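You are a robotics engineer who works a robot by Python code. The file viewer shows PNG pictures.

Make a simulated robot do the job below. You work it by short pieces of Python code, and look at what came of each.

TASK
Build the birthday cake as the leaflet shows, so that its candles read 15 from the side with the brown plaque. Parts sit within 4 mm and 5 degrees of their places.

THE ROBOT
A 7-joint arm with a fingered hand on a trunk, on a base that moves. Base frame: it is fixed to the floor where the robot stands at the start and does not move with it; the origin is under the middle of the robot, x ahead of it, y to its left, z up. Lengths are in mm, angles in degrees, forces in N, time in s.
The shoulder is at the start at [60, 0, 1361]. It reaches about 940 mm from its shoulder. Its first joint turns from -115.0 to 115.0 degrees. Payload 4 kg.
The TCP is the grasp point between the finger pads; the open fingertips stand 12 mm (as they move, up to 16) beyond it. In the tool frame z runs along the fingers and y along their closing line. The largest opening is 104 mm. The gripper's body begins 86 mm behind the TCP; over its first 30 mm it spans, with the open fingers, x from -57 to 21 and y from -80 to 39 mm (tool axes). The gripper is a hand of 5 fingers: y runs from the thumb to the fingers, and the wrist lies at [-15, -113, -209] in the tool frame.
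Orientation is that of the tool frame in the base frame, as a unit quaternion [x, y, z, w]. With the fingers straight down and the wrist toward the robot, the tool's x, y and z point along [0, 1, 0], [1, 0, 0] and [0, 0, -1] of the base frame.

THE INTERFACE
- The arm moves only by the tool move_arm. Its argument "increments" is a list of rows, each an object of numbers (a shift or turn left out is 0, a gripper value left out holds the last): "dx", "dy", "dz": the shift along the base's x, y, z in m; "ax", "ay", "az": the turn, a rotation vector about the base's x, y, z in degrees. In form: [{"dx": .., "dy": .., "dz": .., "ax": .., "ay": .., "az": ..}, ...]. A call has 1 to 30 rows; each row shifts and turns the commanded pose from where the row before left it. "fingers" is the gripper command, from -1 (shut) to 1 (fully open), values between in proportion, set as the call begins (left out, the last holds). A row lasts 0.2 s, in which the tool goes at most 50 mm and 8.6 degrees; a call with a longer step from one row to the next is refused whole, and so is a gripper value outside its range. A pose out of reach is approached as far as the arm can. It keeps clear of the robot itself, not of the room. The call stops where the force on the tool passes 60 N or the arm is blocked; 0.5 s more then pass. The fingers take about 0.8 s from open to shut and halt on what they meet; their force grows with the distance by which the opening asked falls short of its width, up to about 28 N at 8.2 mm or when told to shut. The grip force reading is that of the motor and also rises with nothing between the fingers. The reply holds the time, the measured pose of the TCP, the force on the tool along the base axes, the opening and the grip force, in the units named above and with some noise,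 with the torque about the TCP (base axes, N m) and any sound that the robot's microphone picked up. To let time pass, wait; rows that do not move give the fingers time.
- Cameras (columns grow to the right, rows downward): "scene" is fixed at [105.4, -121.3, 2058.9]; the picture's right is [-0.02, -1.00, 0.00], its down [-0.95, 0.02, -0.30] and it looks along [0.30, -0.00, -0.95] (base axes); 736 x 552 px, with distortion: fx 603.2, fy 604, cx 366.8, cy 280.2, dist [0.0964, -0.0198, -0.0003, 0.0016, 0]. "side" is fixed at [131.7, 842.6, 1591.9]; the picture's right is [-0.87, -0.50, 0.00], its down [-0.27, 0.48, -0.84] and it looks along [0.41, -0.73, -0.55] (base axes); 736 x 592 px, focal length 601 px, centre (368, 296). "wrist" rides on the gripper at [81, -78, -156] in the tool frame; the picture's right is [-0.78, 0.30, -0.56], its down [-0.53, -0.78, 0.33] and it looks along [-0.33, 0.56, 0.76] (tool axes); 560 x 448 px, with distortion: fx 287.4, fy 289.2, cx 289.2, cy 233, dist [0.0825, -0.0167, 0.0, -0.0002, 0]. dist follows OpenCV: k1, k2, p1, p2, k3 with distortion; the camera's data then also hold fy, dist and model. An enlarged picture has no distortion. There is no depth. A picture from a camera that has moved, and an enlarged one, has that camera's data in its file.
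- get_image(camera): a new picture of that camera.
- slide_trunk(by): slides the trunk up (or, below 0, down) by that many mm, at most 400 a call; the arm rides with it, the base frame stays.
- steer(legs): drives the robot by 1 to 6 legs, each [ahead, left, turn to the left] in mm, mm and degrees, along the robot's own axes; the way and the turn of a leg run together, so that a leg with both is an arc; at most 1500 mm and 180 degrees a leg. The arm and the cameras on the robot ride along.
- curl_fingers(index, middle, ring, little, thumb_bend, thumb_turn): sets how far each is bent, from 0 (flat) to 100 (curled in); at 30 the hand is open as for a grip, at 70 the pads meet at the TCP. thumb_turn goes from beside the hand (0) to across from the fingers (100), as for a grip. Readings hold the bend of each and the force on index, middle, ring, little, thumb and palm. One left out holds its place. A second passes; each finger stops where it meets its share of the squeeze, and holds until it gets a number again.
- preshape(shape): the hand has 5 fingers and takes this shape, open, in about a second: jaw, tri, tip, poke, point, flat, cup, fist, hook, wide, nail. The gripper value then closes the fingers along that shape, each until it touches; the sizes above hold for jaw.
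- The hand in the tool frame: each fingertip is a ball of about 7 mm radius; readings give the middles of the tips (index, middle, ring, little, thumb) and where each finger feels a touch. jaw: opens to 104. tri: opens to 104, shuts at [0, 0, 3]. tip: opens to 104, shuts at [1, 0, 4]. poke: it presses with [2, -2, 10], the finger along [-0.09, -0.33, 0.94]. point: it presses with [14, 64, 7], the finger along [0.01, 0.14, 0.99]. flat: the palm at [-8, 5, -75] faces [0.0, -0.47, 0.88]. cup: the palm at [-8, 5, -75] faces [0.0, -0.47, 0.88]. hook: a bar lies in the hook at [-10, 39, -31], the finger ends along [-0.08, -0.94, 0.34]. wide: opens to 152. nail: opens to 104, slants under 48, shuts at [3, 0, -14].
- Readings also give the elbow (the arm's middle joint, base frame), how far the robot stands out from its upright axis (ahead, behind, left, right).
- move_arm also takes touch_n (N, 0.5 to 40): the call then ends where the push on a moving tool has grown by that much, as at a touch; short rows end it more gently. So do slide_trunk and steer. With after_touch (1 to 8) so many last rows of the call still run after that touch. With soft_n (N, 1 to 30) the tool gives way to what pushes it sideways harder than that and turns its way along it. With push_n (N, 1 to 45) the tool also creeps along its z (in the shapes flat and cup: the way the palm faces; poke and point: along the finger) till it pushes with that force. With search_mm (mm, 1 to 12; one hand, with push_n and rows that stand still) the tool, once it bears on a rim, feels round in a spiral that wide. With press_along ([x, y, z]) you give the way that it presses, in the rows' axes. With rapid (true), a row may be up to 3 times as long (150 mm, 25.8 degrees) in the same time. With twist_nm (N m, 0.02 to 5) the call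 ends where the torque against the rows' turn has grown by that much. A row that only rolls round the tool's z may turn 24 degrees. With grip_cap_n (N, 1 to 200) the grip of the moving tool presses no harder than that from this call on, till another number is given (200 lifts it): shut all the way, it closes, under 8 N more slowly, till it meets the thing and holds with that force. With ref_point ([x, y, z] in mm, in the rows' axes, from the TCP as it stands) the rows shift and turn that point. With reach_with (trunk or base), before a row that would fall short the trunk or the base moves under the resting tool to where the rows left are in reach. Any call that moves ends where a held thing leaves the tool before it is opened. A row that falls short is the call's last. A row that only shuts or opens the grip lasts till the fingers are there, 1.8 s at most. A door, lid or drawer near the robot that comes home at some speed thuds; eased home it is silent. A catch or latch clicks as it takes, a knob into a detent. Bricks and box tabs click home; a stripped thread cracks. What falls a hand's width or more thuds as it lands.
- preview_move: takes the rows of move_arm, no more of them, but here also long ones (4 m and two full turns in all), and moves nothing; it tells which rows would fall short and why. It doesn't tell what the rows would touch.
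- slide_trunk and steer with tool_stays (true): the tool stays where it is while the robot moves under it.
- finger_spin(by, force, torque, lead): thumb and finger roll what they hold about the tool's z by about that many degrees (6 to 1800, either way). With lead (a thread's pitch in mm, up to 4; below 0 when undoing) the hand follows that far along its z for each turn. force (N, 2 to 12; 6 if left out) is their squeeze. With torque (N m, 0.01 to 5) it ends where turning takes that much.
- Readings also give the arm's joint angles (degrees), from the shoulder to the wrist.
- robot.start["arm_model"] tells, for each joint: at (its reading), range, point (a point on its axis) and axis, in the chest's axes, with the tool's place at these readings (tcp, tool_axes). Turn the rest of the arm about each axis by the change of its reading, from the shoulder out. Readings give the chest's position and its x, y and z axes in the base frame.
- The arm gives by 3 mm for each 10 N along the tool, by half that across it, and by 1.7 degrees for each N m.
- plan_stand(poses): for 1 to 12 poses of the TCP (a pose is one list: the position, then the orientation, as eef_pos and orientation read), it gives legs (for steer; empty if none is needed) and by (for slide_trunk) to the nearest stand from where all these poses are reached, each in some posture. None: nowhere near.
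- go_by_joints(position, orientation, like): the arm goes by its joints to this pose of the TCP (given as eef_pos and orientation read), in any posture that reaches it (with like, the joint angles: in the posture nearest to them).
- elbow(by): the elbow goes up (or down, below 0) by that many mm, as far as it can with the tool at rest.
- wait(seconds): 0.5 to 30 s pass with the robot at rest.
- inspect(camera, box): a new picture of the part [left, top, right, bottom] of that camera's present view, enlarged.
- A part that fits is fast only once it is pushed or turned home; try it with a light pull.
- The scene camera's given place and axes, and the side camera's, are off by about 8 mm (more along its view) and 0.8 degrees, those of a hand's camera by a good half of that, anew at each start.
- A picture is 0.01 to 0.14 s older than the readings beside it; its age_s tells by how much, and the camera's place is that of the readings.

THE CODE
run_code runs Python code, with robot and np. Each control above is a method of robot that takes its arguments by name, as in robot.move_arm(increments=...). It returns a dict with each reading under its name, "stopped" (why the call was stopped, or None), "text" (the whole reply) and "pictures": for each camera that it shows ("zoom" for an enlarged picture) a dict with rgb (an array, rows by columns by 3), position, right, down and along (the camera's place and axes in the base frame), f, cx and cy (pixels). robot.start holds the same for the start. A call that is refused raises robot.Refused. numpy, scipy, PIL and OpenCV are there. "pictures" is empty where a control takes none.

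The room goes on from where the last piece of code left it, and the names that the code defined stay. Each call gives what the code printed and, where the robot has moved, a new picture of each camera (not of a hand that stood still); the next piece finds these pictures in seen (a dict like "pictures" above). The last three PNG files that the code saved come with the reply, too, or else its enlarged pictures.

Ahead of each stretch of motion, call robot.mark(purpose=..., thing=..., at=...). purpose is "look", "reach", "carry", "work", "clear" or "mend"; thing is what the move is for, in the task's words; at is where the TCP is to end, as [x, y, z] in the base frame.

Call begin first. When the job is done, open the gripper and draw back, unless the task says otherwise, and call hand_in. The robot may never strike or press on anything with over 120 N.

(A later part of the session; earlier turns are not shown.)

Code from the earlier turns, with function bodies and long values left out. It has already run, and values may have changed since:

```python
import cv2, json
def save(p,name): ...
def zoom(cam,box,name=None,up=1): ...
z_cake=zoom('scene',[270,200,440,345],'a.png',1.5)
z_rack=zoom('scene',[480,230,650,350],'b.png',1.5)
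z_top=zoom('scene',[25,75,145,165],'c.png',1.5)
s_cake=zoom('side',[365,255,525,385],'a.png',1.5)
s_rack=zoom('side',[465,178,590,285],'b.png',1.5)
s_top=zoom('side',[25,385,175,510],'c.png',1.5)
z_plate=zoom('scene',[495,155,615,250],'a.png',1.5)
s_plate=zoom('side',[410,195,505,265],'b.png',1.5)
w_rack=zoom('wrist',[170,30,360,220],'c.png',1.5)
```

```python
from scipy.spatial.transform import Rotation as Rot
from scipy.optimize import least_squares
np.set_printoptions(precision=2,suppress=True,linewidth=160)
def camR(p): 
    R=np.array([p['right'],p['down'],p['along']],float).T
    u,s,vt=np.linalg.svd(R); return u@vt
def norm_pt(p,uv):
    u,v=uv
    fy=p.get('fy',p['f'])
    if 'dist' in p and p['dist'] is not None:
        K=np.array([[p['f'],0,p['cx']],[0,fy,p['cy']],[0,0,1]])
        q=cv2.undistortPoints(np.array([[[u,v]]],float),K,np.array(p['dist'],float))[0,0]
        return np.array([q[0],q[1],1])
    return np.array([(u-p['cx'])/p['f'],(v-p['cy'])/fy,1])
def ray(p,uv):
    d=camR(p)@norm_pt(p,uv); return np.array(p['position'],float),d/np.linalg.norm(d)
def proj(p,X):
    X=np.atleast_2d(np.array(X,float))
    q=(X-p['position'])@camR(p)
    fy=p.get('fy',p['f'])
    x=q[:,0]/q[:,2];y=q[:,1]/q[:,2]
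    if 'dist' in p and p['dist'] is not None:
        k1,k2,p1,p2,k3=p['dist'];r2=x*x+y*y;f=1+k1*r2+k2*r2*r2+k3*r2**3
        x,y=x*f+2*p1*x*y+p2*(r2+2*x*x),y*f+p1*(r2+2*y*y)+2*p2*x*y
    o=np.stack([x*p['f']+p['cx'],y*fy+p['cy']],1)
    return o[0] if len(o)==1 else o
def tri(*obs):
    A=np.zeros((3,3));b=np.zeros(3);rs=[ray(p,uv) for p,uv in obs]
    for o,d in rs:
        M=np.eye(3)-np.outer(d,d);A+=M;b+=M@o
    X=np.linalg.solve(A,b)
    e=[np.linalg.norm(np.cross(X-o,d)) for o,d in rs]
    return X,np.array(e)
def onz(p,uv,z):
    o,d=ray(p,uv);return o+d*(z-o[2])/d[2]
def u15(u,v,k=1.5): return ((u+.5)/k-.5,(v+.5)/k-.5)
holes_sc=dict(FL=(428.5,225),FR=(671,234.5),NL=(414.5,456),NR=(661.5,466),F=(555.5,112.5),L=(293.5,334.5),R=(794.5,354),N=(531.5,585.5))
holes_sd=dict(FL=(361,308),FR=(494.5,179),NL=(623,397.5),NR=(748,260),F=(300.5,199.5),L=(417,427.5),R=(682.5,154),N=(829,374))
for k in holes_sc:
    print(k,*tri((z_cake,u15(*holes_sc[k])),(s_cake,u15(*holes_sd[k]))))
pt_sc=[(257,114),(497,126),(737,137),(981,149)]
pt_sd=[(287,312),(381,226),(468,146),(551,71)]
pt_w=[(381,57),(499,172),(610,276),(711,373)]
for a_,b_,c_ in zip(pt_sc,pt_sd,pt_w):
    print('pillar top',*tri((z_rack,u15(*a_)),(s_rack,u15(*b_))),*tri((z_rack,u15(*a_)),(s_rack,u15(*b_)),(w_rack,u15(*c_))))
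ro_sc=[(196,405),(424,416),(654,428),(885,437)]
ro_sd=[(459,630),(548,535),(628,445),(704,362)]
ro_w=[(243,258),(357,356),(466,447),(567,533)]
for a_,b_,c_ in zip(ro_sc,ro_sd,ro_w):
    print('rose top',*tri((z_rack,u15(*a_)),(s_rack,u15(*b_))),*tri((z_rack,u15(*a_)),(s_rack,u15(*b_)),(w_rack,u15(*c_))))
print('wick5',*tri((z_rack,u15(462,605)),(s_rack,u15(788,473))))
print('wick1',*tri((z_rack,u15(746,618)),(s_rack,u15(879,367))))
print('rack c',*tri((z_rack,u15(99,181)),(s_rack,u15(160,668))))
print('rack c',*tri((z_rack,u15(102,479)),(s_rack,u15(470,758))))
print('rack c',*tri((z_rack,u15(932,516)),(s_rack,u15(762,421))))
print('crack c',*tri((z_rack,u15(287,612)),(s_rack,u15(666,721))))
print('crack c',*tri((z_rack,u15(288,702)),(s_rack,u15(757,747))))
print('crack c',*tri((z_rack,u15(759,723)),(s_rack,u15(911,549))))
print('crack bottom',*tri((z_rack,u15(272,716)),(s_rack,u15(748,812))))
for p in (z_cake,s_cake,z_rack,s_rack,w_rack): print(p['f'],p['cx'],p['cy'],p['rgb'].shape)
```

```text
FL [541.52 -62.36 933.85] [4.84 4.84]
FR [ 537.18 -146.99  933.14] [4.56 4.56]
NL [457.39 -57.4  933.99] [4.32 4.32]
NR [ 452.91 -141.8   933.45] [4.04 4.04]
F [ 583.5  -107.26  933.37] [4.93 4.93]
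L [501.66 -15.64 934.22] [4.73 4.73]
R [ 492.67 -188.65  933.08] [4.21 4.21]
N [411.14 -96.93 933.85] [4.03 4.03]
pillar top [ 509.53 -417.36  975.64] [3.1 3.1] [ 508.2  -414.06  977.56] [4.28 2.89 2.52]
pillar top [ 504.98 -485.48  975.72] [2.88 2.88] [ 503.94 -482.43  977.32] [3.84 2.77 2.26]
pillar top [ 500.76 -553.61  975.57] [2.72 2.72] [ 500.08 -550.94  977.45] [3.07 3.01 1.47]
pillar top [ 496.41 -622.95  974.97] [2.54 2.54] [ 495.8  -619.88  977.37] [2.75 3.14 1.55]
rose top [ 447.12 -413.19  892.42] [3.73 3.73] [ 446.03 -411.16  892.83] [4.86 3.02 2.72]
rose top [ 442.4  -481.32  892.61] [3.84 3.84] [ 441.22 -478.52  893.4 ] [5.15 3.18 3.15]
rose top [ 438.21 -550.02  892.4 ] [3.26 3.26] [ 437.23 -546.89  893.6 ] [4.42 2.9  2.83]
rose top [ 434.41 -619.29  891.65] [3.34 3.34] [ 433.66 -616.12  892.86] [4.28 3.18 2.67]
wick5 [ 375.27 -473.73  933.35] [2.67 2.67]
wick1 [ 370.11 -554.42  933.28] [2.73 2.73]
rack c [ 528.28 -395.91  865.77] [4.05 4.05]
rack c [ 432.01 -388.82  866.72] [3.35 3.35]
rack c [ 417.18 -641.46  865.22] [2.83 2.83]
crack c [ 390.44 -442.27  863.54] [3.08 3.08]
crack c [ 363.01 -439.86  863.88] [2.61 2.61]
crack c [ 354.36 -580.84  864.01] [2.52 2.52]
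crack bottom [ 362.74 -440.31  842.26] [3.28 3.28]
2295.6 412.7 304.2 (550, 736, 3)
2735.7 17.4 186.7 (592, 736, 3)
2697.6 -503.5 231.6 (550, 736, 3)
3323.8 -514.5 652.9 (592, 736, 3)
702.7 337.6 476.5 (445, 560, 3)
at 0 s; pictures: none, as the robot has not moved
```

```python
def circfit(P):
    P=np.array(P)[:,:2];A=np.c_[2*P,np.ones(len(P))];s=np.linalg.lstsq(A,(P**2).sum(1),rcond=None)[0]
    r=np.sqrt(s[2]+s[0]**2+s[1]**2);return s[:2],r,np.linalg.norm(P-s[:2],axis=1)-r
pl_out_sc=[(505,121),(201,385),(871,455),(570,732),(300,622),(700,176),(330,170),(780,657)]
pl_out_sd=[(174,425),(888,463),(560,607),(300,555),(780,562)]
ring_sc=[(520,143),(249,380),(839,440),(570,680),(340,578),(720,212),(340,207),(760,612)]
ring_sd=[(219,410),(847,440),(500,273),(560,558),(320,515),(760,519),(320,303),(720,311)]
for z in (850,855,860,865):
    print(z,[ (c,round(2*r,1)) for c,r,e in (circfit([onz(z_plate,u15(*q),z) for q in pl_out_sc]),circfit([onz(s_plate,u15(*q),z) for q in pl_out_sd]),circfit([onz(z_plate,u15(*q),z) for q in ring_sc]),circfit([onz(s_plate,u15(*q),z) for q in ring_sd]))])
t_sc=[(510,138),(192,400),(748,340),(300,208),(660,185),(680,505),(260,555)]
t_sd=[(590,128),(173,420),(400,172),(250,265),(730,160),(240,535)]
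for z in (900,910,920,930):
    print(z,[ (c,round(2*r,1)) for c,r,e in (circfit([onz(z_top,u15(*q),z) for q in t_sc]),circfit([onz(s_top,u15(*q),z) for q in t_sd]))])
S=robot.start['pictures']
for n,a_,b_ in [('table corner NR',(471,355),(555,305)),('table corner FR',(470,116),(352,241)),('bottle cap',(633,27),(399,113)),('leaf TL',(127,51),(148,270)),('leaf TR',(357,63),(313,184)),('leaf BR',(356,200),(371,312)),('leaf BL',(160,190),(228,424)),('cart NR',(646,366),(597,241)),('nozzle',(94,219),(256,435)),('tableFL',(47,96),(4,485))]:
    print(n,*tri((S['scene'],a_),(S['side'],b_)))
for i in range(4):
    r=robot.get_image(camera='wrist');print(r.get('eef_pos'),r.get('orientation'),r['pictures']['wrist']['position'],r['pictures']['wrist']['along'].tolist())
print(r.keys())
zoom('scene',[610,385,736,552],'a.png',1.5)
```

```text
850 [(array([ 654.64, -531.91]), np.float64(166.6)), (array([ 648.06, -537.15]), np.float64(163.9)), (array([ 658.51, -534.85]), np.float64(146.0)), (array([ 652.42, -549.72]), np.float64(146.3))]
855 [(array([ 652.36, -530.21]), np.float64(165.9)), (array([ 644.58, -527.85]), np.float64(162.8)), (array([ 656.22, -533.14]), np.float64(145.4)), (array([ 648.91, -540.34]), np.float64(145.3))]
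860 [(array([ 650.09, -528.51]), np.float64(165.2)), (array([ 641.1 , -518.56]), np.float64(161.7)), (array([ 653.93, -531.43]), np.float64(144.8)), (array([ 645.4 , -530.96]), np.float64(144.3))]
865 [(array([ 647.82, -526.82]), np.float64(164.5)), (array([ 637.62, -509.26]), np.float64(160.5)), (array([ 651.65, -529.72]), np.float64(144.2)), (array([ 641.89, -521.57]), np.float64(143.3))]
900 [(array([851.4 , 491.22]), np.float64(129.7)), (array([836.54, 478.3 ]), np.float64(128.2))]
910 [(array([844.96, 485.93]), np.float64(128.6)), (array([826.36, 483.56]), np.float64(126.4))]
920 [(array([838.52, 480.65]), np.float64(127.5)), (array([816.17, 488.83]), np.float64(124.5))]
930 [(array([832.08, 475.36]), np.float64(126.3)), (array([805.98, 494.09]), np.float64(122.7))]
table corner NR [ 324.88 -337.89  831.54] [4.42 4.42]
table corner FR [ 879.18 -372.1   832.89] [5.08 5.08]
bottle cap [ 874.15 -619.39 1112.45] [5.34 5.34]
leaf TL [ 847.54  303.85 1103.74] [5.51 5.51]
leaf TR [ 817.99 -116.51 1103.83] [7.82 7.82]
leaf BR [ 672.41 -107.54  833.42] [6.15 6.15]
leaf BL [703.01 321.92 845.77] [0.8 0.8]
cart NR [ 302.87 -678.61  840.11] [0.1 0.1]
nozzle [576.95 397.16 959.74] [7.62 7.62]
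tableFL [932.86 588.37 838.58] [6.58 6.58]
None None [  40.6 -454.4 1265.5] [0.5552, -0.3346, -0.7615]
None None [  40.6 -454.4 1265.5] [0.5552, -0.3346, -0.7615]
None None [  40.6 -454.4 1265.5] [0.5552, -0.3346, -0.7615]
None None [  40.6 -454.4 1265.5] [0.5552, -0.3346, -0.7615]
dict_keys(['stopped', 'text', 'taken', 'pictures'])
at 0 s; pictures: a.png
```

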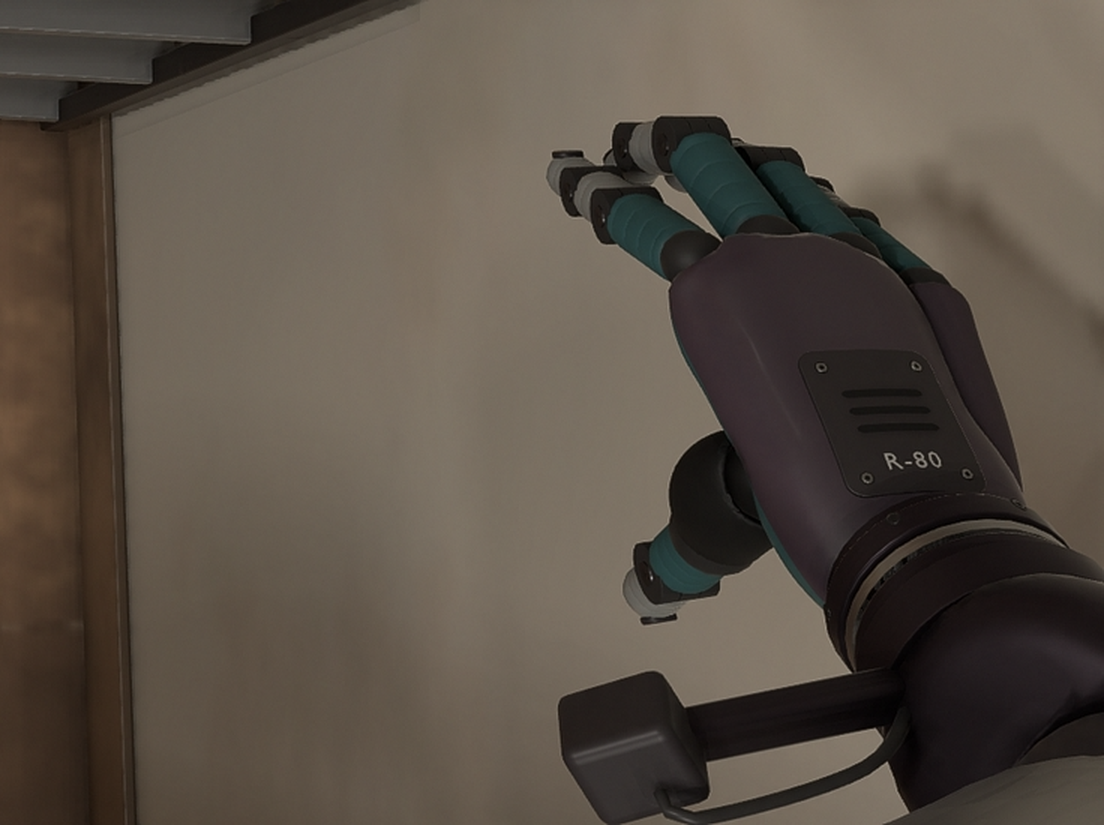

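```python
R0=Rot.from_matrix(np.array([[0,1,0],[1,0,0],[0,0,-1]]).T)
def ori(yaw=0,tx=0,ty=0):
    # yaw about base z, then tilts about the tool's own x and y
    return Rot.from_euler('z',yaw,degrees=True)*R0*Rot.from_euler('xy',[tx,ty],degrees=True)
ST={'r':robot.start}
LOG=[]
def upd(r,quiet=False):
    ST['r']=r; LOG.append({k:v for k,v in r.items() if k!='pictures'})
    if not quiet: show(r)
    return r
def pos(): return np.array(ST['r']['eef_pos'],float)
def rot(): return Rot.from_quat(ST['r']['orientation'])
def ypr(R=None):
    R=R or rot(); return (R*R0.inv()).as_euler('xyz',degrees=True)
def show(r):
    print('t',r['time'],'pos',r['eef_pos'],'rpy',ypr(Rot.from_quat(r['orientation'])),'F',r['ft_force'],'T',r['ft_torque'],'w',r['gripper_width'],'gf',r['gripper_force'],'ff',r['finger forces'],'STOP' ,r['stopped'])
    ex=[l for l in r['text'].split('\n') if l.split(':')[0] not in ('time','eef_pos','orientation','ft_force','ft_torque','gripper_width','gripper_force','shape','bend','finger forces','fingertips','joint angles','elbow','trunk travel left (down, up)','robot x, y, heading','stands out','chest position','chest axes')]
    if ex: print('   ',ex)
def mkrows(P,Rs):
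    rows=[]
    for i in range(1,len(P)):
        d=(P[i]-P[i-1])/1000; a=(Rs[i]*Rs[i-1].inv()).as_rotvec(degrees=True)
        rows.append(dict(dx=float(d[0]),dy=float(d[1]),dz=float(d[2]),ax=float(a[0]),ay=float(a[1]),az=float(a[2])))
    return rows
def path(wps,R1=None,vmax=42,blend=30,p0=None,Ra=None,rspan=(0,1),amax=7.5,acc=14,vend=None):
    """rows through waypoints with rounded corners, eased start and end; the turn is spread over rspan of the way"""
    p0=pos() if p0 is None else np.array(p0,float); Ra=rot() if Ra is None else Ra
    R1=Ra if R1 is None else R1
    W=[p0]+[np.array(w,float) for w in wps]
    pts=[W[0]]
    bl=blend if hasattr(blend,'__len__') else [blend]*len(W)
    for i in range(1,len(W)-1):
        a,b,c=W[i-1],W[i],W[i+1]
        la,lc=np.linalg.norm(b-a),np.linalg.norm(c-b)
        r1=min(bl[i-1],la*(0.95 if i==1 else .5)); r2=min(bl[i-1],lc*(0.95 if i==len(W)-2 else .5))
        s=b+(a-b)/la*r1;e=b+(c-b)/lc*r2
        for t in np.linspace(0,1,15): pts.append((1-t)**2*s+2*t*(1-t)*b+t*t*e)
    pts.append(W[-1]);pts=np.array(pts)
    s=np.r_[0,np.cumsum(np.linalg.norm(np.diff(pts,axis=0),axis=1))];L=max(s[-1],1e-6)
    rv=(R1*Ra.inv()).as_rotvec();ang=np.degrees(np.linalg.norm(rv))
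    for n in range(1,200):
        k=np.arange(n)
        v=np.minimum(np.minimum((k+.7)*acc,(n-k-.3)*(vend or acc)),vmax)
        if v.sum()<L: continue
        u=np.r_[0,np.cumsum(v)]/v.sum()
        w=np.clip((u-rspan[0])/(rspan[1]-rspan[0]),0,1)
        if np.max(np.diff(w))*ang<=amax: break
    P=np.stack([np.interp(u*L,s,pts[:,j]) for j in range(3)],1)
    return mkrows(P,[Rot.from_rotvec(rv*x)*Ra for x in w])
def run(rows,**kw):
    while len(rows)>30:
        r=upd(robot.move_arm(increments=rows[:30],**kw)); rows=rows[30:]
        if r['stopped']: return r
    return upd(robot.move_arm(increments=rows,**kw))
def fing(w,full=104): return float(np.clip(2*w/full-1,-1,1))
rows=path([(400,-600,1095),(496,-620,1020)],ori(-10),blend=80)
print(len(rows));print(robot.preview_move(increments=rows)['text'])
def q(R): return [float(x) for x in R.as_quat()]
for P_,y_ in [((496,-620,945),-10),((540,-62,985),-10),((540,-62,1100),-10),((411,-97,950),-90),((501,-15,950),90),((648,-530,850),0),((830,485,900),0),((830,485,900),45),((830,485,900),90),((372,-550,900),0),((497,-102,1150),0)]:
    print(P_,y_,robot.plan_stand(poses=[list(P_)+q(ori(y_))])['text'])
```

```text
13
would fall short: row 13 (row 13: joint 4 at its end (1 is at the shoulder); short by 7.0 mm and 0.0 degrees; the last pose is in reach with the trunk moved by -50.0 mm; with reach_with the robot looks for a place from which the rows are in reach)
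fingertips at the last pose, as now bent (base frame): [[554.0, -623.0, 1018.0], [553.0, -640.0, 1017.0], [550.0, -657.0, 1021.0], [545.0, -671.0, 1040.0], [438.0, -609.0, 1019.0]]
(496, -620, 945) -10 legs: [[0.0, -225.0, 0.0]]
by: 0.0
(540, -62, 985) -10 legs: []
by: 0.0
(540, -62, 1100) -10 legs: []
by: 0.0
(411, -97, 950) -90 legs: []
by: 0.0
(501, -15, 950) 90 legs: []
by: 0.0
(648, -530, 850) 0 legs: [[0.0, -300.0, 0.0]]
by: -200.0
(830, 485, 900) 0 legs: [[75.0, 600.0, 0.0]]
by: -200.0
(830, 485, 900) 45 legs: None
by: None
(830, 485, 900) 90 legs: [[900.0, 900.0, 0.0]]
by: -100.0
(372, -550, 900) 0 legs: [[0.0, -75.0, 0.0]]
by: -100.0
(497, -102, 1150) 0 legs: []
by: 0.0
at 0 s; pictures: scene, wrist, side
```

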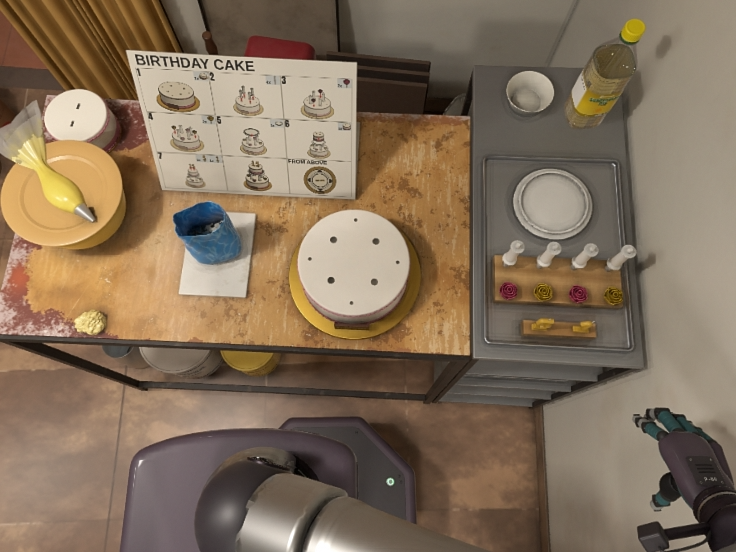

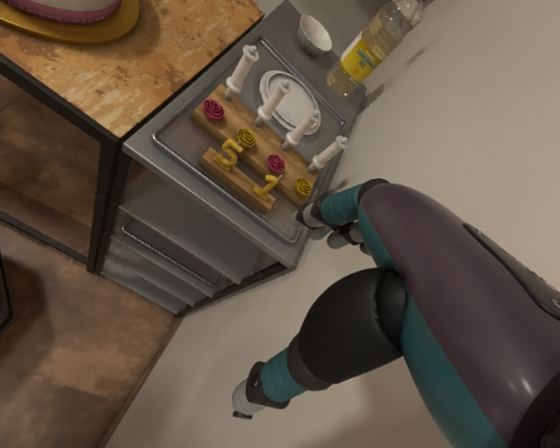

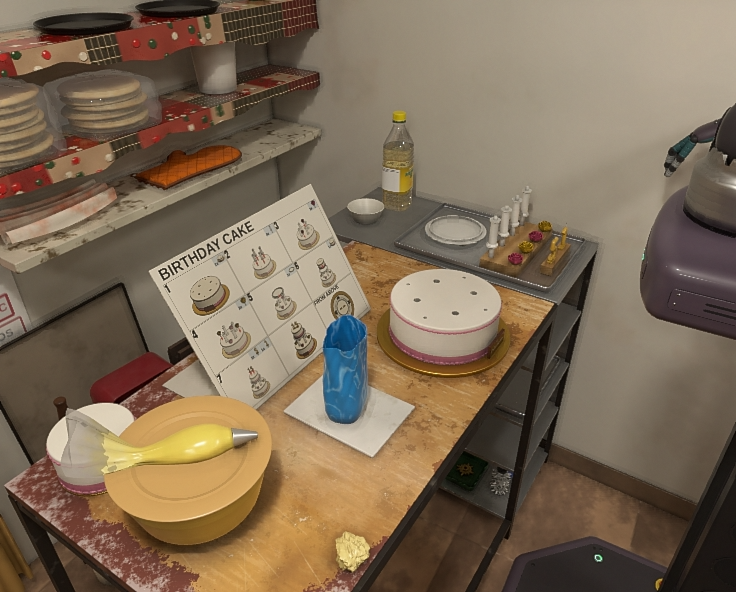

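```python
AM=robot.start['arm_model']
AT=np.array(AM['at']);AP=np.array(AM['point']);AX=np.array(AM['axis']);AX/=np.linalg.norm(AX,axis=1)[:,None];RG=np.array(AM['range'])
TA=np.array(AM['tool_axes']).T;u_,s_,v_=np.linalg.svd(TA);TA=u_@v_
def fk(qd,full=False):
    R=np.eye(3);t=np.zeros(3);pts=[];axs=[]
    for i in range(7):
        pts.append(R@AP[i]+t);axs.append(R@AX[i])
        a=np.radians(qd[i]-AT[i]);k=AX[i];K=np.array([[0,-k[2],k[1]],[k[2],0,-k[0]],[-k[1],k[0],0]])
        Ri=np.eye(3)+np.sin(a)*K+(1-np.cos(a))*K@K
        t=R@(AP[i]-Ri@AP[i])+t;R=R@Ri
    p=R@np.array(AM['tcp'])+t
    return (p,R@TA,np.array(pts),np.array(axs)) if full else (p,R@TA)
def ik(p,R,chest,head=0,q0=None,it=60):
    Rh=Rot.from_euler('z',-head,degrees=True).as_matrix()
    p=Rh@(np.array(p,float)-chest);Rm=Rh@R.as_matrix()
    qd=np.array(AT if q0 is None else q0,float)
    for _ in range(it):
        pp,RR,pts,axs=fk(qd,True)
        e=np.r_[p-pp,300*Rot.from_matrix(Rm@RR.T).as_rotvec()]
        if np.linalg.norm(e)<.05: break
        J=np.r_[np.cross(axs,pp-pts).T,300*axs.T]
        dq=np.degrees(J.T@np.linalg.solve(J@J.T+100*np.eye(6),e))
        m=np.abs(dq).max()
        if m>15: dq*=15/m
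        qd=np.clip(qd+dq,RG[:,0],RG[:,1])
    return qd,np.linalg.norm(e)
print(np.linalg.norm(AP[3]-AP[1]),np.linalg.norm(AP[5]-AP[3]),np.linalg.norm(AP[6]-AP[5]), TA.T@(AP[5]-np.array(AM['tcp'])), TA.T@(AP[6]-np.array(AM['tcp'])),TA.T@AX[6])
tg=[('p4',(496,-620,945),-10),('p1',(509,-417,945),-10),('FL',(540,-62,985),-10),('FLup',(540,-62,1060),-10),('NR',(453,-141,985),-10),('rN',(411,-97,950),-93),('rL',(501,-15,950),87),('rF',(583,-107,950),-3),('r4',(434,-619,880),-30),('r1',(447,-413,880),-30),('plate',(648,-530,855),-10),('plate',(648,-530,855),-45),('c1',(372,-550,900),-3),('top',(497,-102,1150),-3)]
for ch in ([0,-250,1260],[0,-250,1160],[0,-300,1200],[20,-200,1160]):
    print(ch)
    for n,P_,y_ in tg:
        qd,e=ik(P_,ori(y_),np.array(ch,float),q0=[60,70,10,70,20,50,-90])
        print('  ',n,y_,qd.round(),round(e,1),'elbow',(fk(qd,True)[2][3]+ch).round())
print(robot.plan_stand(poses=[list(P_)+q(ori(y_)) for n,P_,y_ in tg[:11]])['text'])
```

```text
349.9285784270841 350.08011940125937 69.98021148867727 [ -15.   -113.4  -209.21] [ -14.97  -71.28 -153.33] [0.  0.6 0.8]
[0, -250, 1260]
   p4 -10 [ 66.  61.  25.  89.  39.   8. -87.] 0.0 elbow [ 183. -529. 1429.]
   p1 -10 [ 63.  63.  44. 113.  39. -25. -81.] 0.0 elbow [ 199. -526. 1422.]
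   FL -10 [  9.  59.  48. 107.  68. -53. -63.] 0.0 elbow [ 356. -296. 1441.]
   FLup -10 [  1.  40.  36. 108.  89. -40. -71.] 0.0 elbow [ 288. -250. 1526.]
   NR -10 [ 30.  63.  59. 128.  54. -64. -58.] 0.0 elbow [ 330. -406. 1417.]
   rN -93 [  5.  75.  58. 101. 102. -93.   2.] 0.0 elbow [ 397. -275. 1352.]
   rL 87 [ 10.  61.  34.  94.  19.  23. -98.] 0.0 elbow [ 364. -300. 1427.]
   rF -3 [ 14.  62.  41. 102.  60. -40. -69.] 0.0 elbow [ 362. -321. 1422.]
   r4 -30 [ 83.  74.  41.  99.  36. -20. -87.] 0.0 elbow [ 102. -582. 1356.]
   r1 -30 [ 71.  81.  49. 120.  28. -54. -69.] 0.0 elbow [ 171. -576. 1315.]
   plate -10 [ 39.  77.  16.  67.  39.   4. -69.] 0.0 elbow [ 324. -465. 1338.]
   plate -45 [  3.  81. -34.  70.  80.   8. -33.] 0.0 elbow [ 405. -269. 1315.]
   c1 -3 [  94.   70.   42.  111.   35.   -5. -112.] 0.0 elbow [  38. -576. 1381.]
   top -3 [-79.  33. -70. 117.  51.  20. -18.] 0.0 elbow [  96.  -59. 1552.]
[0, -250, 1160]
   p4 -10 [ 61.  46.  17.  92.  38.  19. -76.] 0.0 elbow [ 183. -469. 1402.]
   p1 -10 [ 52.  37.  31. 116.  49.  -6. -73.] 0.0 elbow [ 191. -414. 1439.]
   FL -10 [ -5.  35.  28. 108.  98. -36. -77.] 0.0 elbow [ 258. -231. 1448.]
   FLup -10 [-79.  45. -72. 105.  46.  30.   2.] 0.0 elbow [ 109.   -6. 1408.]
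   NR -10 [ 24.  29.  53. 129.  82. -39. -65.] 0.0 elbow [ 214. -318. 1467.]
   rN -93 [ -2.  50.  48. 104. 124. -86. -10.] 0.0 elbow [ 327. -239. 1386.]
   rL 87 [ 11.  48.  36.  97.  18.  32. -90.] 0.0 elbow [ 315. -299. 1395.]
   rF -3 [ -6.  39.  15. 104.  93. -20. -82.] 0.0 elbow [ 279. -223. 1433.]
   r4 -30 [ 76.  53.  32. 104.  46.  -8. -80.] 0.0 elbow [ 129. -519. 1371.]
   r1 -30 [ 68.  56.  49. 127.  44. -42. -64.] 0.0 elbow [ 171. -515. 1358.]
   plate -10 [ 36.  63.   9.  75.  38.  11. -60.] 0.0 elbow [ 314. -430. 1319.]
   plate -45 [  1.  69. -37.  77.  61.  14. -18.] 0.0 elbow [ 386. -253. 1288.]
   c1 -3 [  90.   48.   39.  116.   43.    7. -105.] 0.0 elbow [  60. -509. 1393.]
   top -3 [-13.   6.  11. 110. -30.  34.  47.] 0.0 elbow [  94. -240. 1508.]
[0, -300, 1200]
   p4 -10 [ 64.  49.  25.  99.  42.   7. -82.] 0.0 elbow [ 178. -536. 1428.]
   p1 -10 [ 55.  48.  43. 119.  47. -22. -74.] 0.0 elbow [ 210. -510. 1435.]
   FL -10 [ -3.  47.  40. 103.  87. -48. -69.] 0.0 elbow [ 317. -284. 1438.]
   FLup -10 [-17.  32.  21. 101. 113. -38. -86.] 0.0 elbow [ 237. -244. 1497.]
   NR -10 [ 19.  46.  58. 125.  73. -56. -58.] 0.0 elbow [ 299. -378. 1444.]
   rN -93 [ -6.  62.  53.  96. 117. -92.  -3.] 0.0 elbow [ 369. -267. 1362.]
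   rL 87 [  3.  54.  33.  93.  20.  27. -89.] 0.0 elbow [ 343. -311. 1407.]
   rF -3 [ -0.  50.  31. 100.  80. -34. -73.] 0.0 elbow [ 329. -296. 1425.]
   r4 -30 [ 81.  63.  43. 110.  39. -23. -81.] 0.0 elbow [ 108. -606. 1359.]
   r1 -30 [ 63.  68.  51. 127.  39. -56. -61.] 0.0 elbow [ 209. -587. 1330.]
   plate -10 [ 34.  66.  14.  78.  42.   2. -64.] 0.0 elbow [ 324. -479. 1341.]
   plate -45 [ -8.  75. -42.  79.  78.  13. -24.] 0.0 elbow [ 395. -251. 1293.]
   c1 -3 [  95.   60.   48.  122.   38.   -9. -107.] 0.0 elbow [  35. -600. 1376.]
   top -3 [-71.  17. -47. 109. -13.  27.  41.] 0.0 elbow [  94. -202. 1535.]
[20, -200, 1160]
   p4 -10 [ 65.  49.  16.  85.  37.  25. -78.] 0.0 elbow [ 194. -437. 1390.]
   p1 -10 [ 60.  38.  32. 114.  47.  -2. -77.] 0.0 elbow [ 187. -386. 1435.]
   FL -10 [  5.  31.  33. 115.  92. -33. -74.] 0.0 elbow [ 260. -214. 1460.]
   FLup -10 [-77.  36. -70. 113.  42.  23.  -3.] 0.0 elbow [ 127.    4. 1442.]
   NR -10 [ 39.  26.  58. 135.  76. -34. -65.] 0.0 elbow [ 200. -293. 1475.]
   rN -93 [  6.  46.  50. 113. 122. -82. -10.] 0.0 elbow [ 331. -224. 1403.]
   rL 87 [ 20.  46.  39. 103.  19.  32. -95.] 0.0 elbow [ 315. -284. 1405.]
   rF -3 [  5.  36.  20. 111.  80. -19. -75.] 0.0 elbow [ 287. -214. 1442.]
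   r4 -30 [ 77.  53.  26.  99.  45.  -0. -82.] 0.0 elbow [ 145. -471. 1369.]
   r1 -30 [ 77.  56.  49. 126.  41. -36. -70.] 0.0 elbow [ 145. -480. 1357.]
   plate -10 [ 42.  64.  10.  72.  36.  14. -63.] 0.0 elbow [ 315. -409. 1312.]
   plate -45 [ 11.  66. -29.  76.  57.  11. -24.] 0.0 elbow [ 395. -259. 1301.]
   c1 -3 [  90.   48.   32.  109.   41.   16. -106.] 0.0 elbow [  81. -458. 1394.]
   top -3 [ 14.  -0.  30. 116. -22.  31.  35.] 0.0 elbow [  79. -197. 1510.]
legs: [[0.0, -225.0, 0.0]]
by: -200.0
at 0 s; pictures: scene, wrist, side
```

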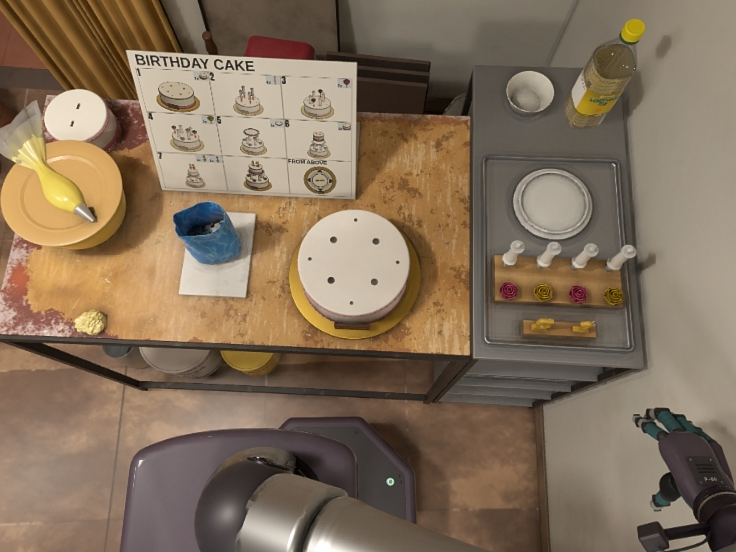

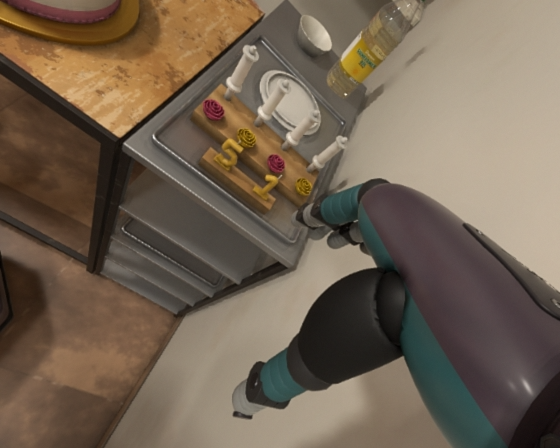

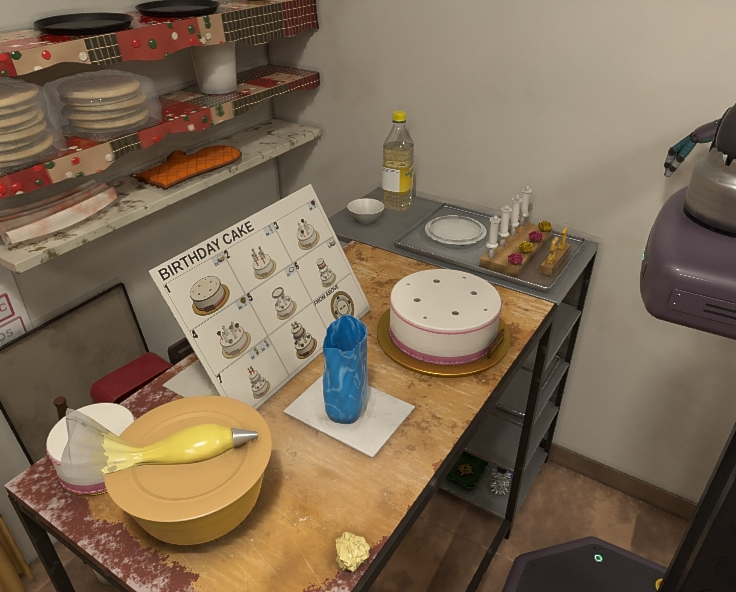

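```python
robot.mark(purpose='reach',thing='pillar',at=[496,-620,948])
r=upd(robot.preshape(shape='tri'));print(r['fingertips'],r['bend'])
r=run(path([(450,-340,1200)],ori(-10)),fingers=fing(50));print(r['fingertips'],r['bend'],r['joint angles'],r['stands out'],r['chest position'])
def mount(r,p):
    R=Rot.from_quat(r['orientation']).as_matrix()
    return R.T@(p['position']-np.array(r['eef_pos'])),R.T@camR(p)
print(mount(robot.start,S['wrist']));print(mount(r,r['pictures']['wrist']))
```

```text
t 0.9 pos [117.5, -532.7, 1110.3] rpy [ 0.08 -0.08 -0.08] F [0.0, 0.4, 0.3] T [-0.03, 0.02, 0.0] w 102.2 gf 0.1 ff [0.0, 0.1, 0.1, 0.1, 0.1, 0.1] STOP None
[[7.7, 58.3, 2.8], [-9.1, 58.6, 3.4], [-25.5, -8.7, -50.7], [-36.3, -9.4, -55.3], [-0.5, -59.6, 2.4]] [31.0, 30.0, 92.0, 92.0, 30.0, 97.0]
t 4.7 pos [450.8, -339.1, 1199.5] rpy [ 0.25 -0.06 -9.66] F [0.3, 0.1, -1.1] T [0.0, 0.0, 0.0] w 50.0 gf 0.1 ff [0.0, 0.0, 0.1, 0.0, 0.1, 0.1] STOP None
    ["joints allow a turn about the tool's z of: [220.0, -170.0]"]
[[7.9, 32.0, 4.1], [-9.2, 32.2, 4.2], [-25.2, -6.7, -54.6], [-37.0, -8.2, -62.9], [0.4, -32.9, 3.5]] [51.0, 51.0, 95.0, 96.0, 50.0, 100.0] [63.0, 33.1, 15.9, 102.9, 43.8, 22.3, -79.6] [516.0, 276.0, 276.0, 405.0] [1.5, -1.1, 1361.2]
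(array([  77.99,  -77.41, -155.6 ]), array([[-0.78, -0.54, -0.33],
       [ 0.3 , -0.78,  0.56],
       [-0.56,  0.33,  0.76]]))
Traceback (most recent call last):
  File "code11", line 8, in <module>
    print(mount(robot.start,S['wrist']));print(mount(r,r['pictures']['wrist']))
                                                       ~~~~~~~~~~~~~^^^^^^^^^
KeyError: 'wrist'
at 5 s; pictures: scene, wrist, side
```

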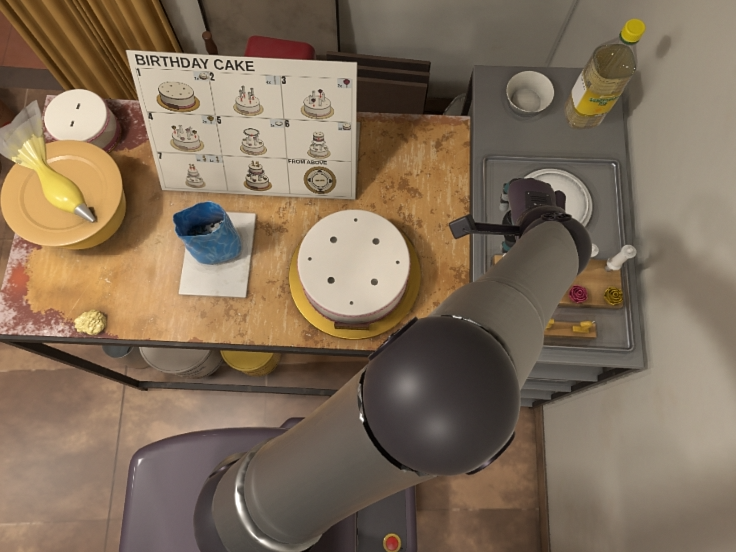

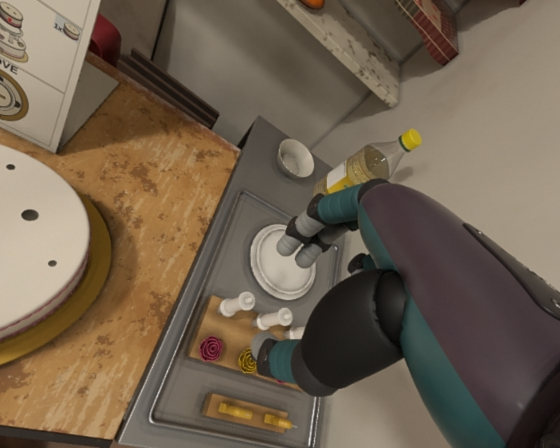

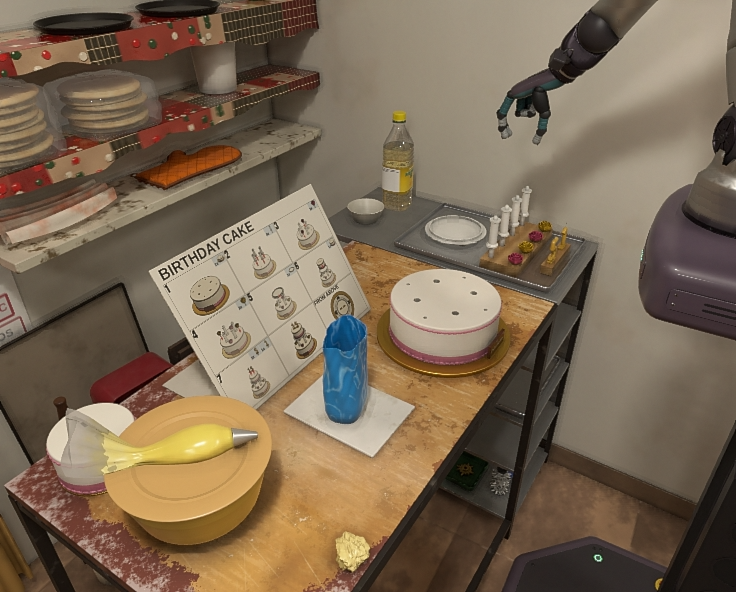

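```python
print(mount(r,seen['wrist']))
SH={}
def snap(name,cam,box=None,fn=None,up=1.5):
    p=zoom(cam,box,fn,up) if box is not None else robot.get_image(camera=cam)['pictures'][cam]
    p=dict(p);p['cam']=cam;p['state']=LOG[-1] if LOG else None;SH[name]=p;return p
for n,p,c in [('z_cake',z_cake,'scene'),('z_rack',z_rack,'scene'),('z_top',z_top,'scene'),('z_plate',z_plate,'scene'),('s_cake',s_cake,'side'),('s_rack',s_rack,'side'),('s_top',s_top,'side'),('s_plate',s_plate,'side'),('w_rack',w_rack,'wrist'),('w0',S['wrist'],'wrist')]:
    p=dict(p);p['cam']=c;p['state']={k:v for k,v in robot.start.items() if k!='pictures'};SH[n]=p
snap('w1','wrist')
snap('w1_rack','wrist',[185,285,345,440],'a.png',2)
snap('w1_cake','wrist',[0,140,180,300],'b.png',2)
snap('w1_tab','wrist',[60,60,260,220])
snap('w1_tab2','wrist',[20,240,220,420])
snap('w1_plate','wrist',[235,210,335,310])
snap('s1_hand','side',[475,45,600,155],'c.png',1.5)
```

```text
(array([  79.13,  -74.75, -156.64]), array([[-0.77, -0.53, -0.34],
       [ 0.3 , -0.78,  0.55],
       [-0.56,  0.33,  0.76]]))
at 5 s; pictures: a.png, b.png, c.png
```

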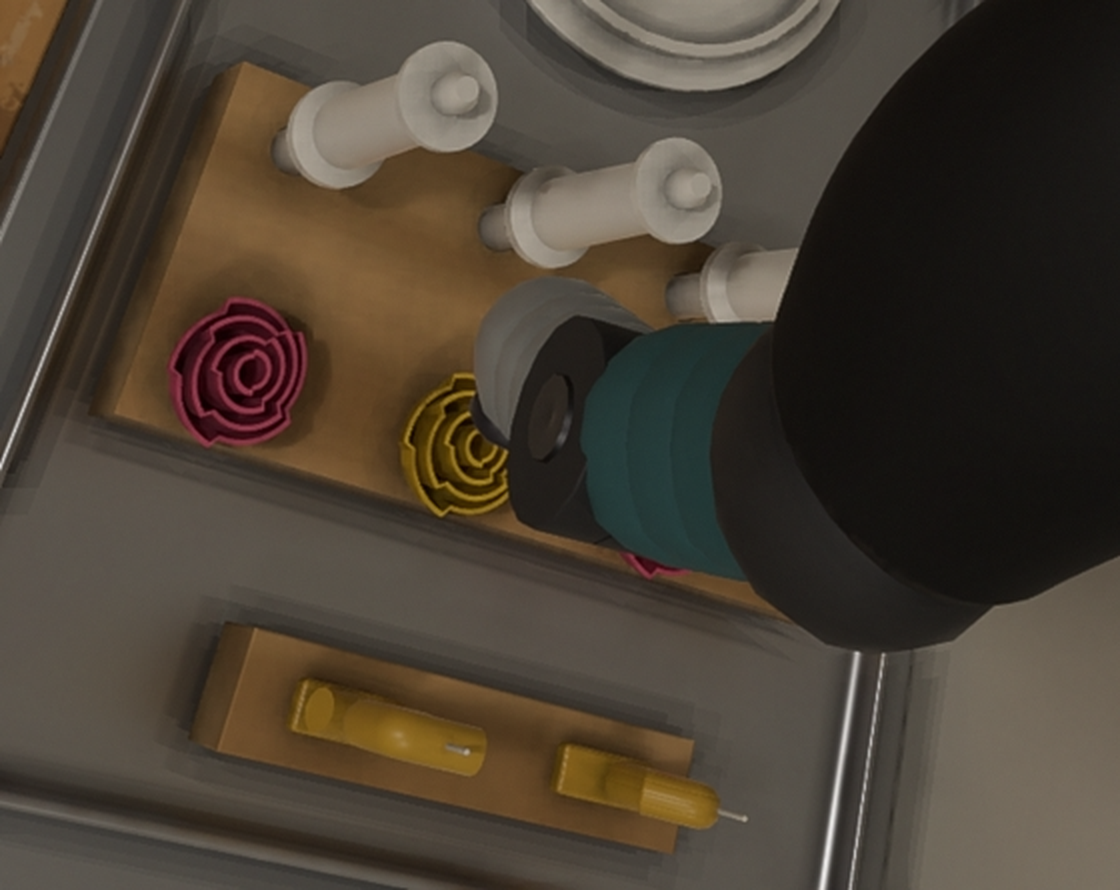

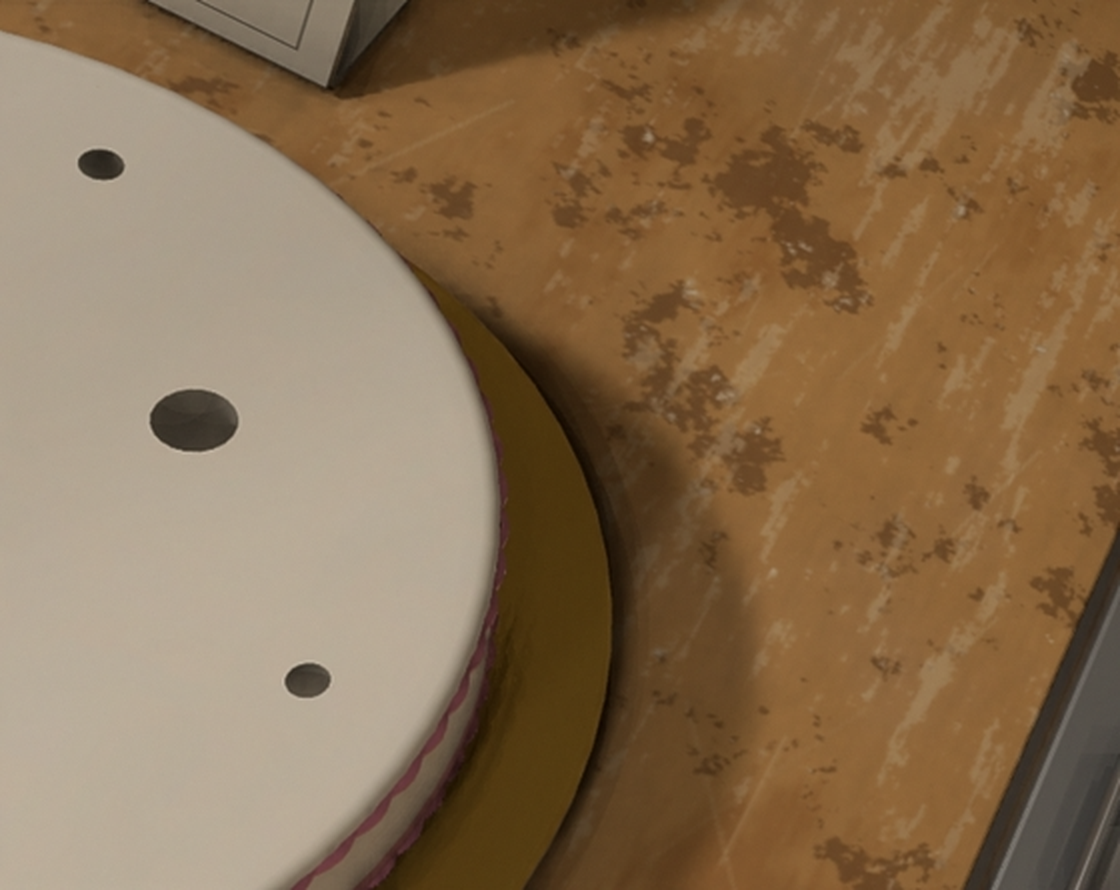

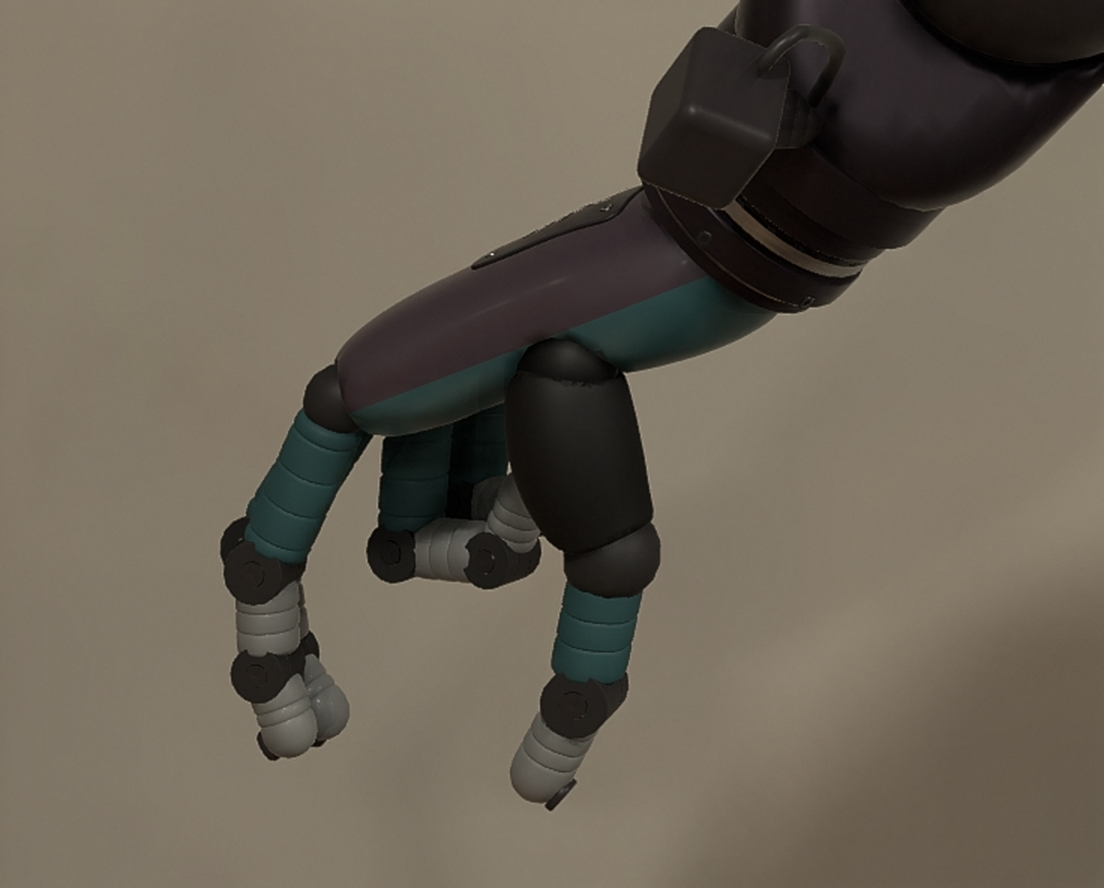

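```python
r=upd(robot.wait(seconds=0.5))
p=snap('w1b','wrist')
print(p['position'],SH['w1']['position'],p['along'].tolist(),SH['w1']['along'].tolist())
print(mount(r,p))
def fkw(r):
    C=np.array(r['chest axes']).T
    pp,RR=fk(r['joint angles']);return np.array(r['chest position'])+C@pp,ypr(Rot.from_matrix(C@RR))
print(fkw(r),r['robot x, y, heading'],r['chest position'],r['chest axes']);print(fkw(robot.start))
```

```text
t 5.2 pos [450.7, -339.0, 1199.6] rpy [ 0.25 -0.06 -9.66] F [0.4, -0.2, 0.0] T [-0.02, -0.02, 0.0] w 50.0 gf 0.1 ff [0.0, 0.1, 0.0, 0.1, 0.0, 0.0] STOP None
    ['mean force: [-0.06, 0.11, -0.17]']
[ 390.  -249.1 1356.5] [ 390.1 -249.2 1356.4] [0.4915, -0.4217, -0.7619] [0.4915, -0.4219, -0.7618]
(array([  79.13,  -74.75, -156.64]), array([[-0.77, -0.53, -0.34],
       [ 0.3 , -0.78,  0.55],
       [-0.56,  0.33,  0.76]]))
(array([ 451.46, -337.68, 1200.3 ]), array([ 0.16,  0.1 , -9.73])) [-1.0, 1.5, -0.1] [1.5, -1.1, 1361.2] [[1.0, 0.0, -0.0009], [0.0, 1.0, 0.0006], [0.0009, -0.0006, 1.0]]
(array([ 117.51, -532.02, 1111.52]), array([-0.13,  0.08, -0.05]))
at 5 s; pictures: scene, wrist, side
```

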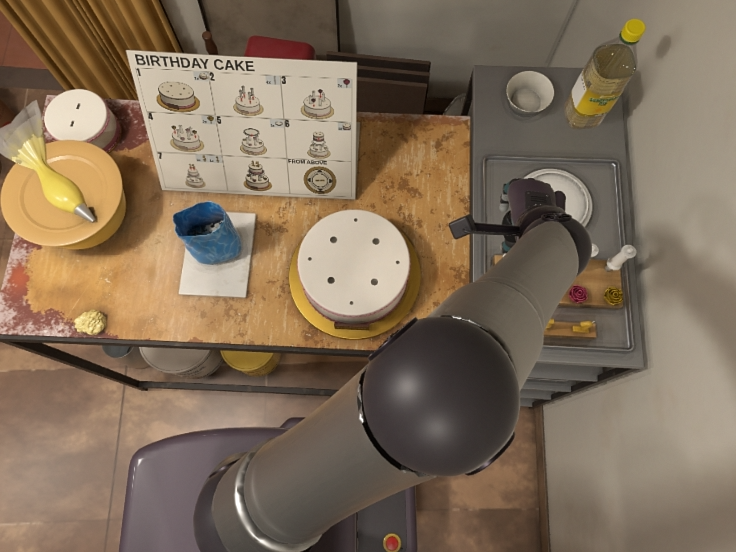

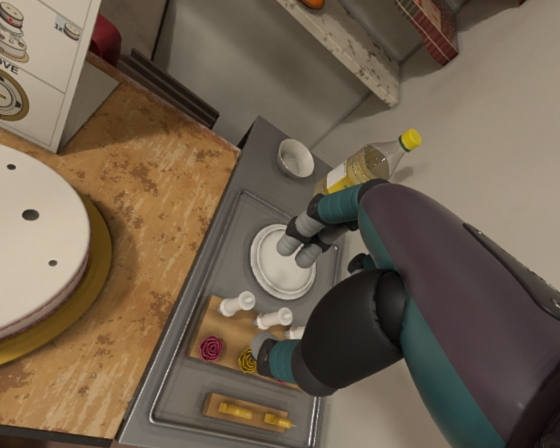

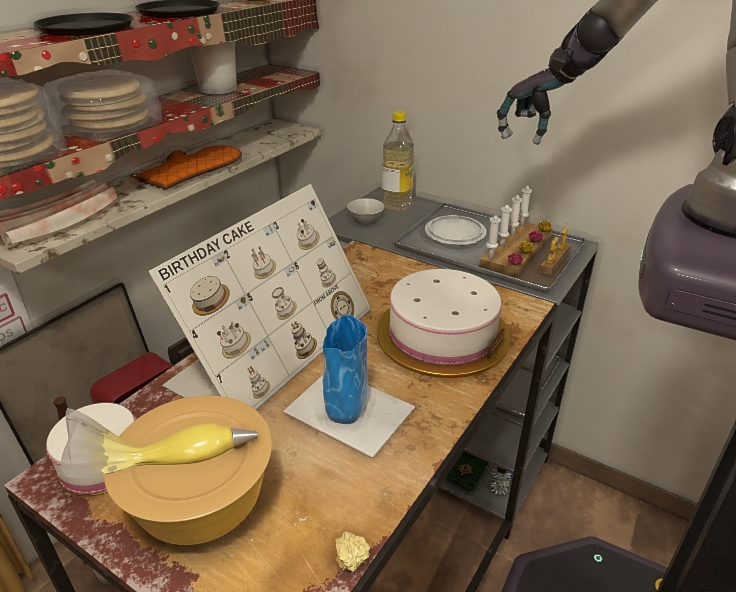

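```python
robot.mark(purpose='reach',thing='pillar',at=[496,-620,948])
r=upd(robot.steer(legs=[[0,-230,0]]));print(r['robot x, y, heading'])
r=upd(robot.slide_trunk(by=-120));print(r['chest position'],r['chest axes'])
p=snap('w2','wrist');print(mount(r,p),fkw(r))
snap('w2_rack','wrist',[100,150,340,400],'a.png',2)
snap('s2_hand','side',[470,70,620,290],'b.png',1.5)
snap('z2_hand','scene',[560,160,736,330],'c.png',1.5)
```

```text
t 7.4 pos [449.7, -572.5, 1200.0] rpy [-0.09  0.07 -9.98] F [-0.4, 0.5, -0.4] T [0.02, -0.03, 0.02] w 50.0 gf 0.1 ff [0.1, 0.0, 0.0, 0.0, 0.0, 0.0] STOP None
[-0.8, -227.2, -0.4]
t 9.3 pos [450.7, -570.0, 1081.3] rpy [-0.16 -0.01 -9.82] F [-0.7, 0.7, 0.0] T [0.01, 0.0, -0.01] w 50.0 gf 0.0 ff [0.0, 0.1, 0.1, 0.1, 0.0, 0.1] STOP None
[0.3, -230.4, 1241.2] [[1.0, -0.0023, -0.0009], [0.0023, 1.0, 0.0005], [0.0009, -0.0005, 1.0]]
(array([  78.39,  -76.93, -155.74]), array([[-0.78, -0.53, -0.33],
       [ 0.3 , -0.78,  0.56],
       [-0.56,  0.33,  0.76]])) (array([ 449.84, -568.21, 1082.05]), array([-0.21,  0.04, -9.86]))
at 9 s; pictures: scene, wrist, side, a.png, b.png, c.png
```

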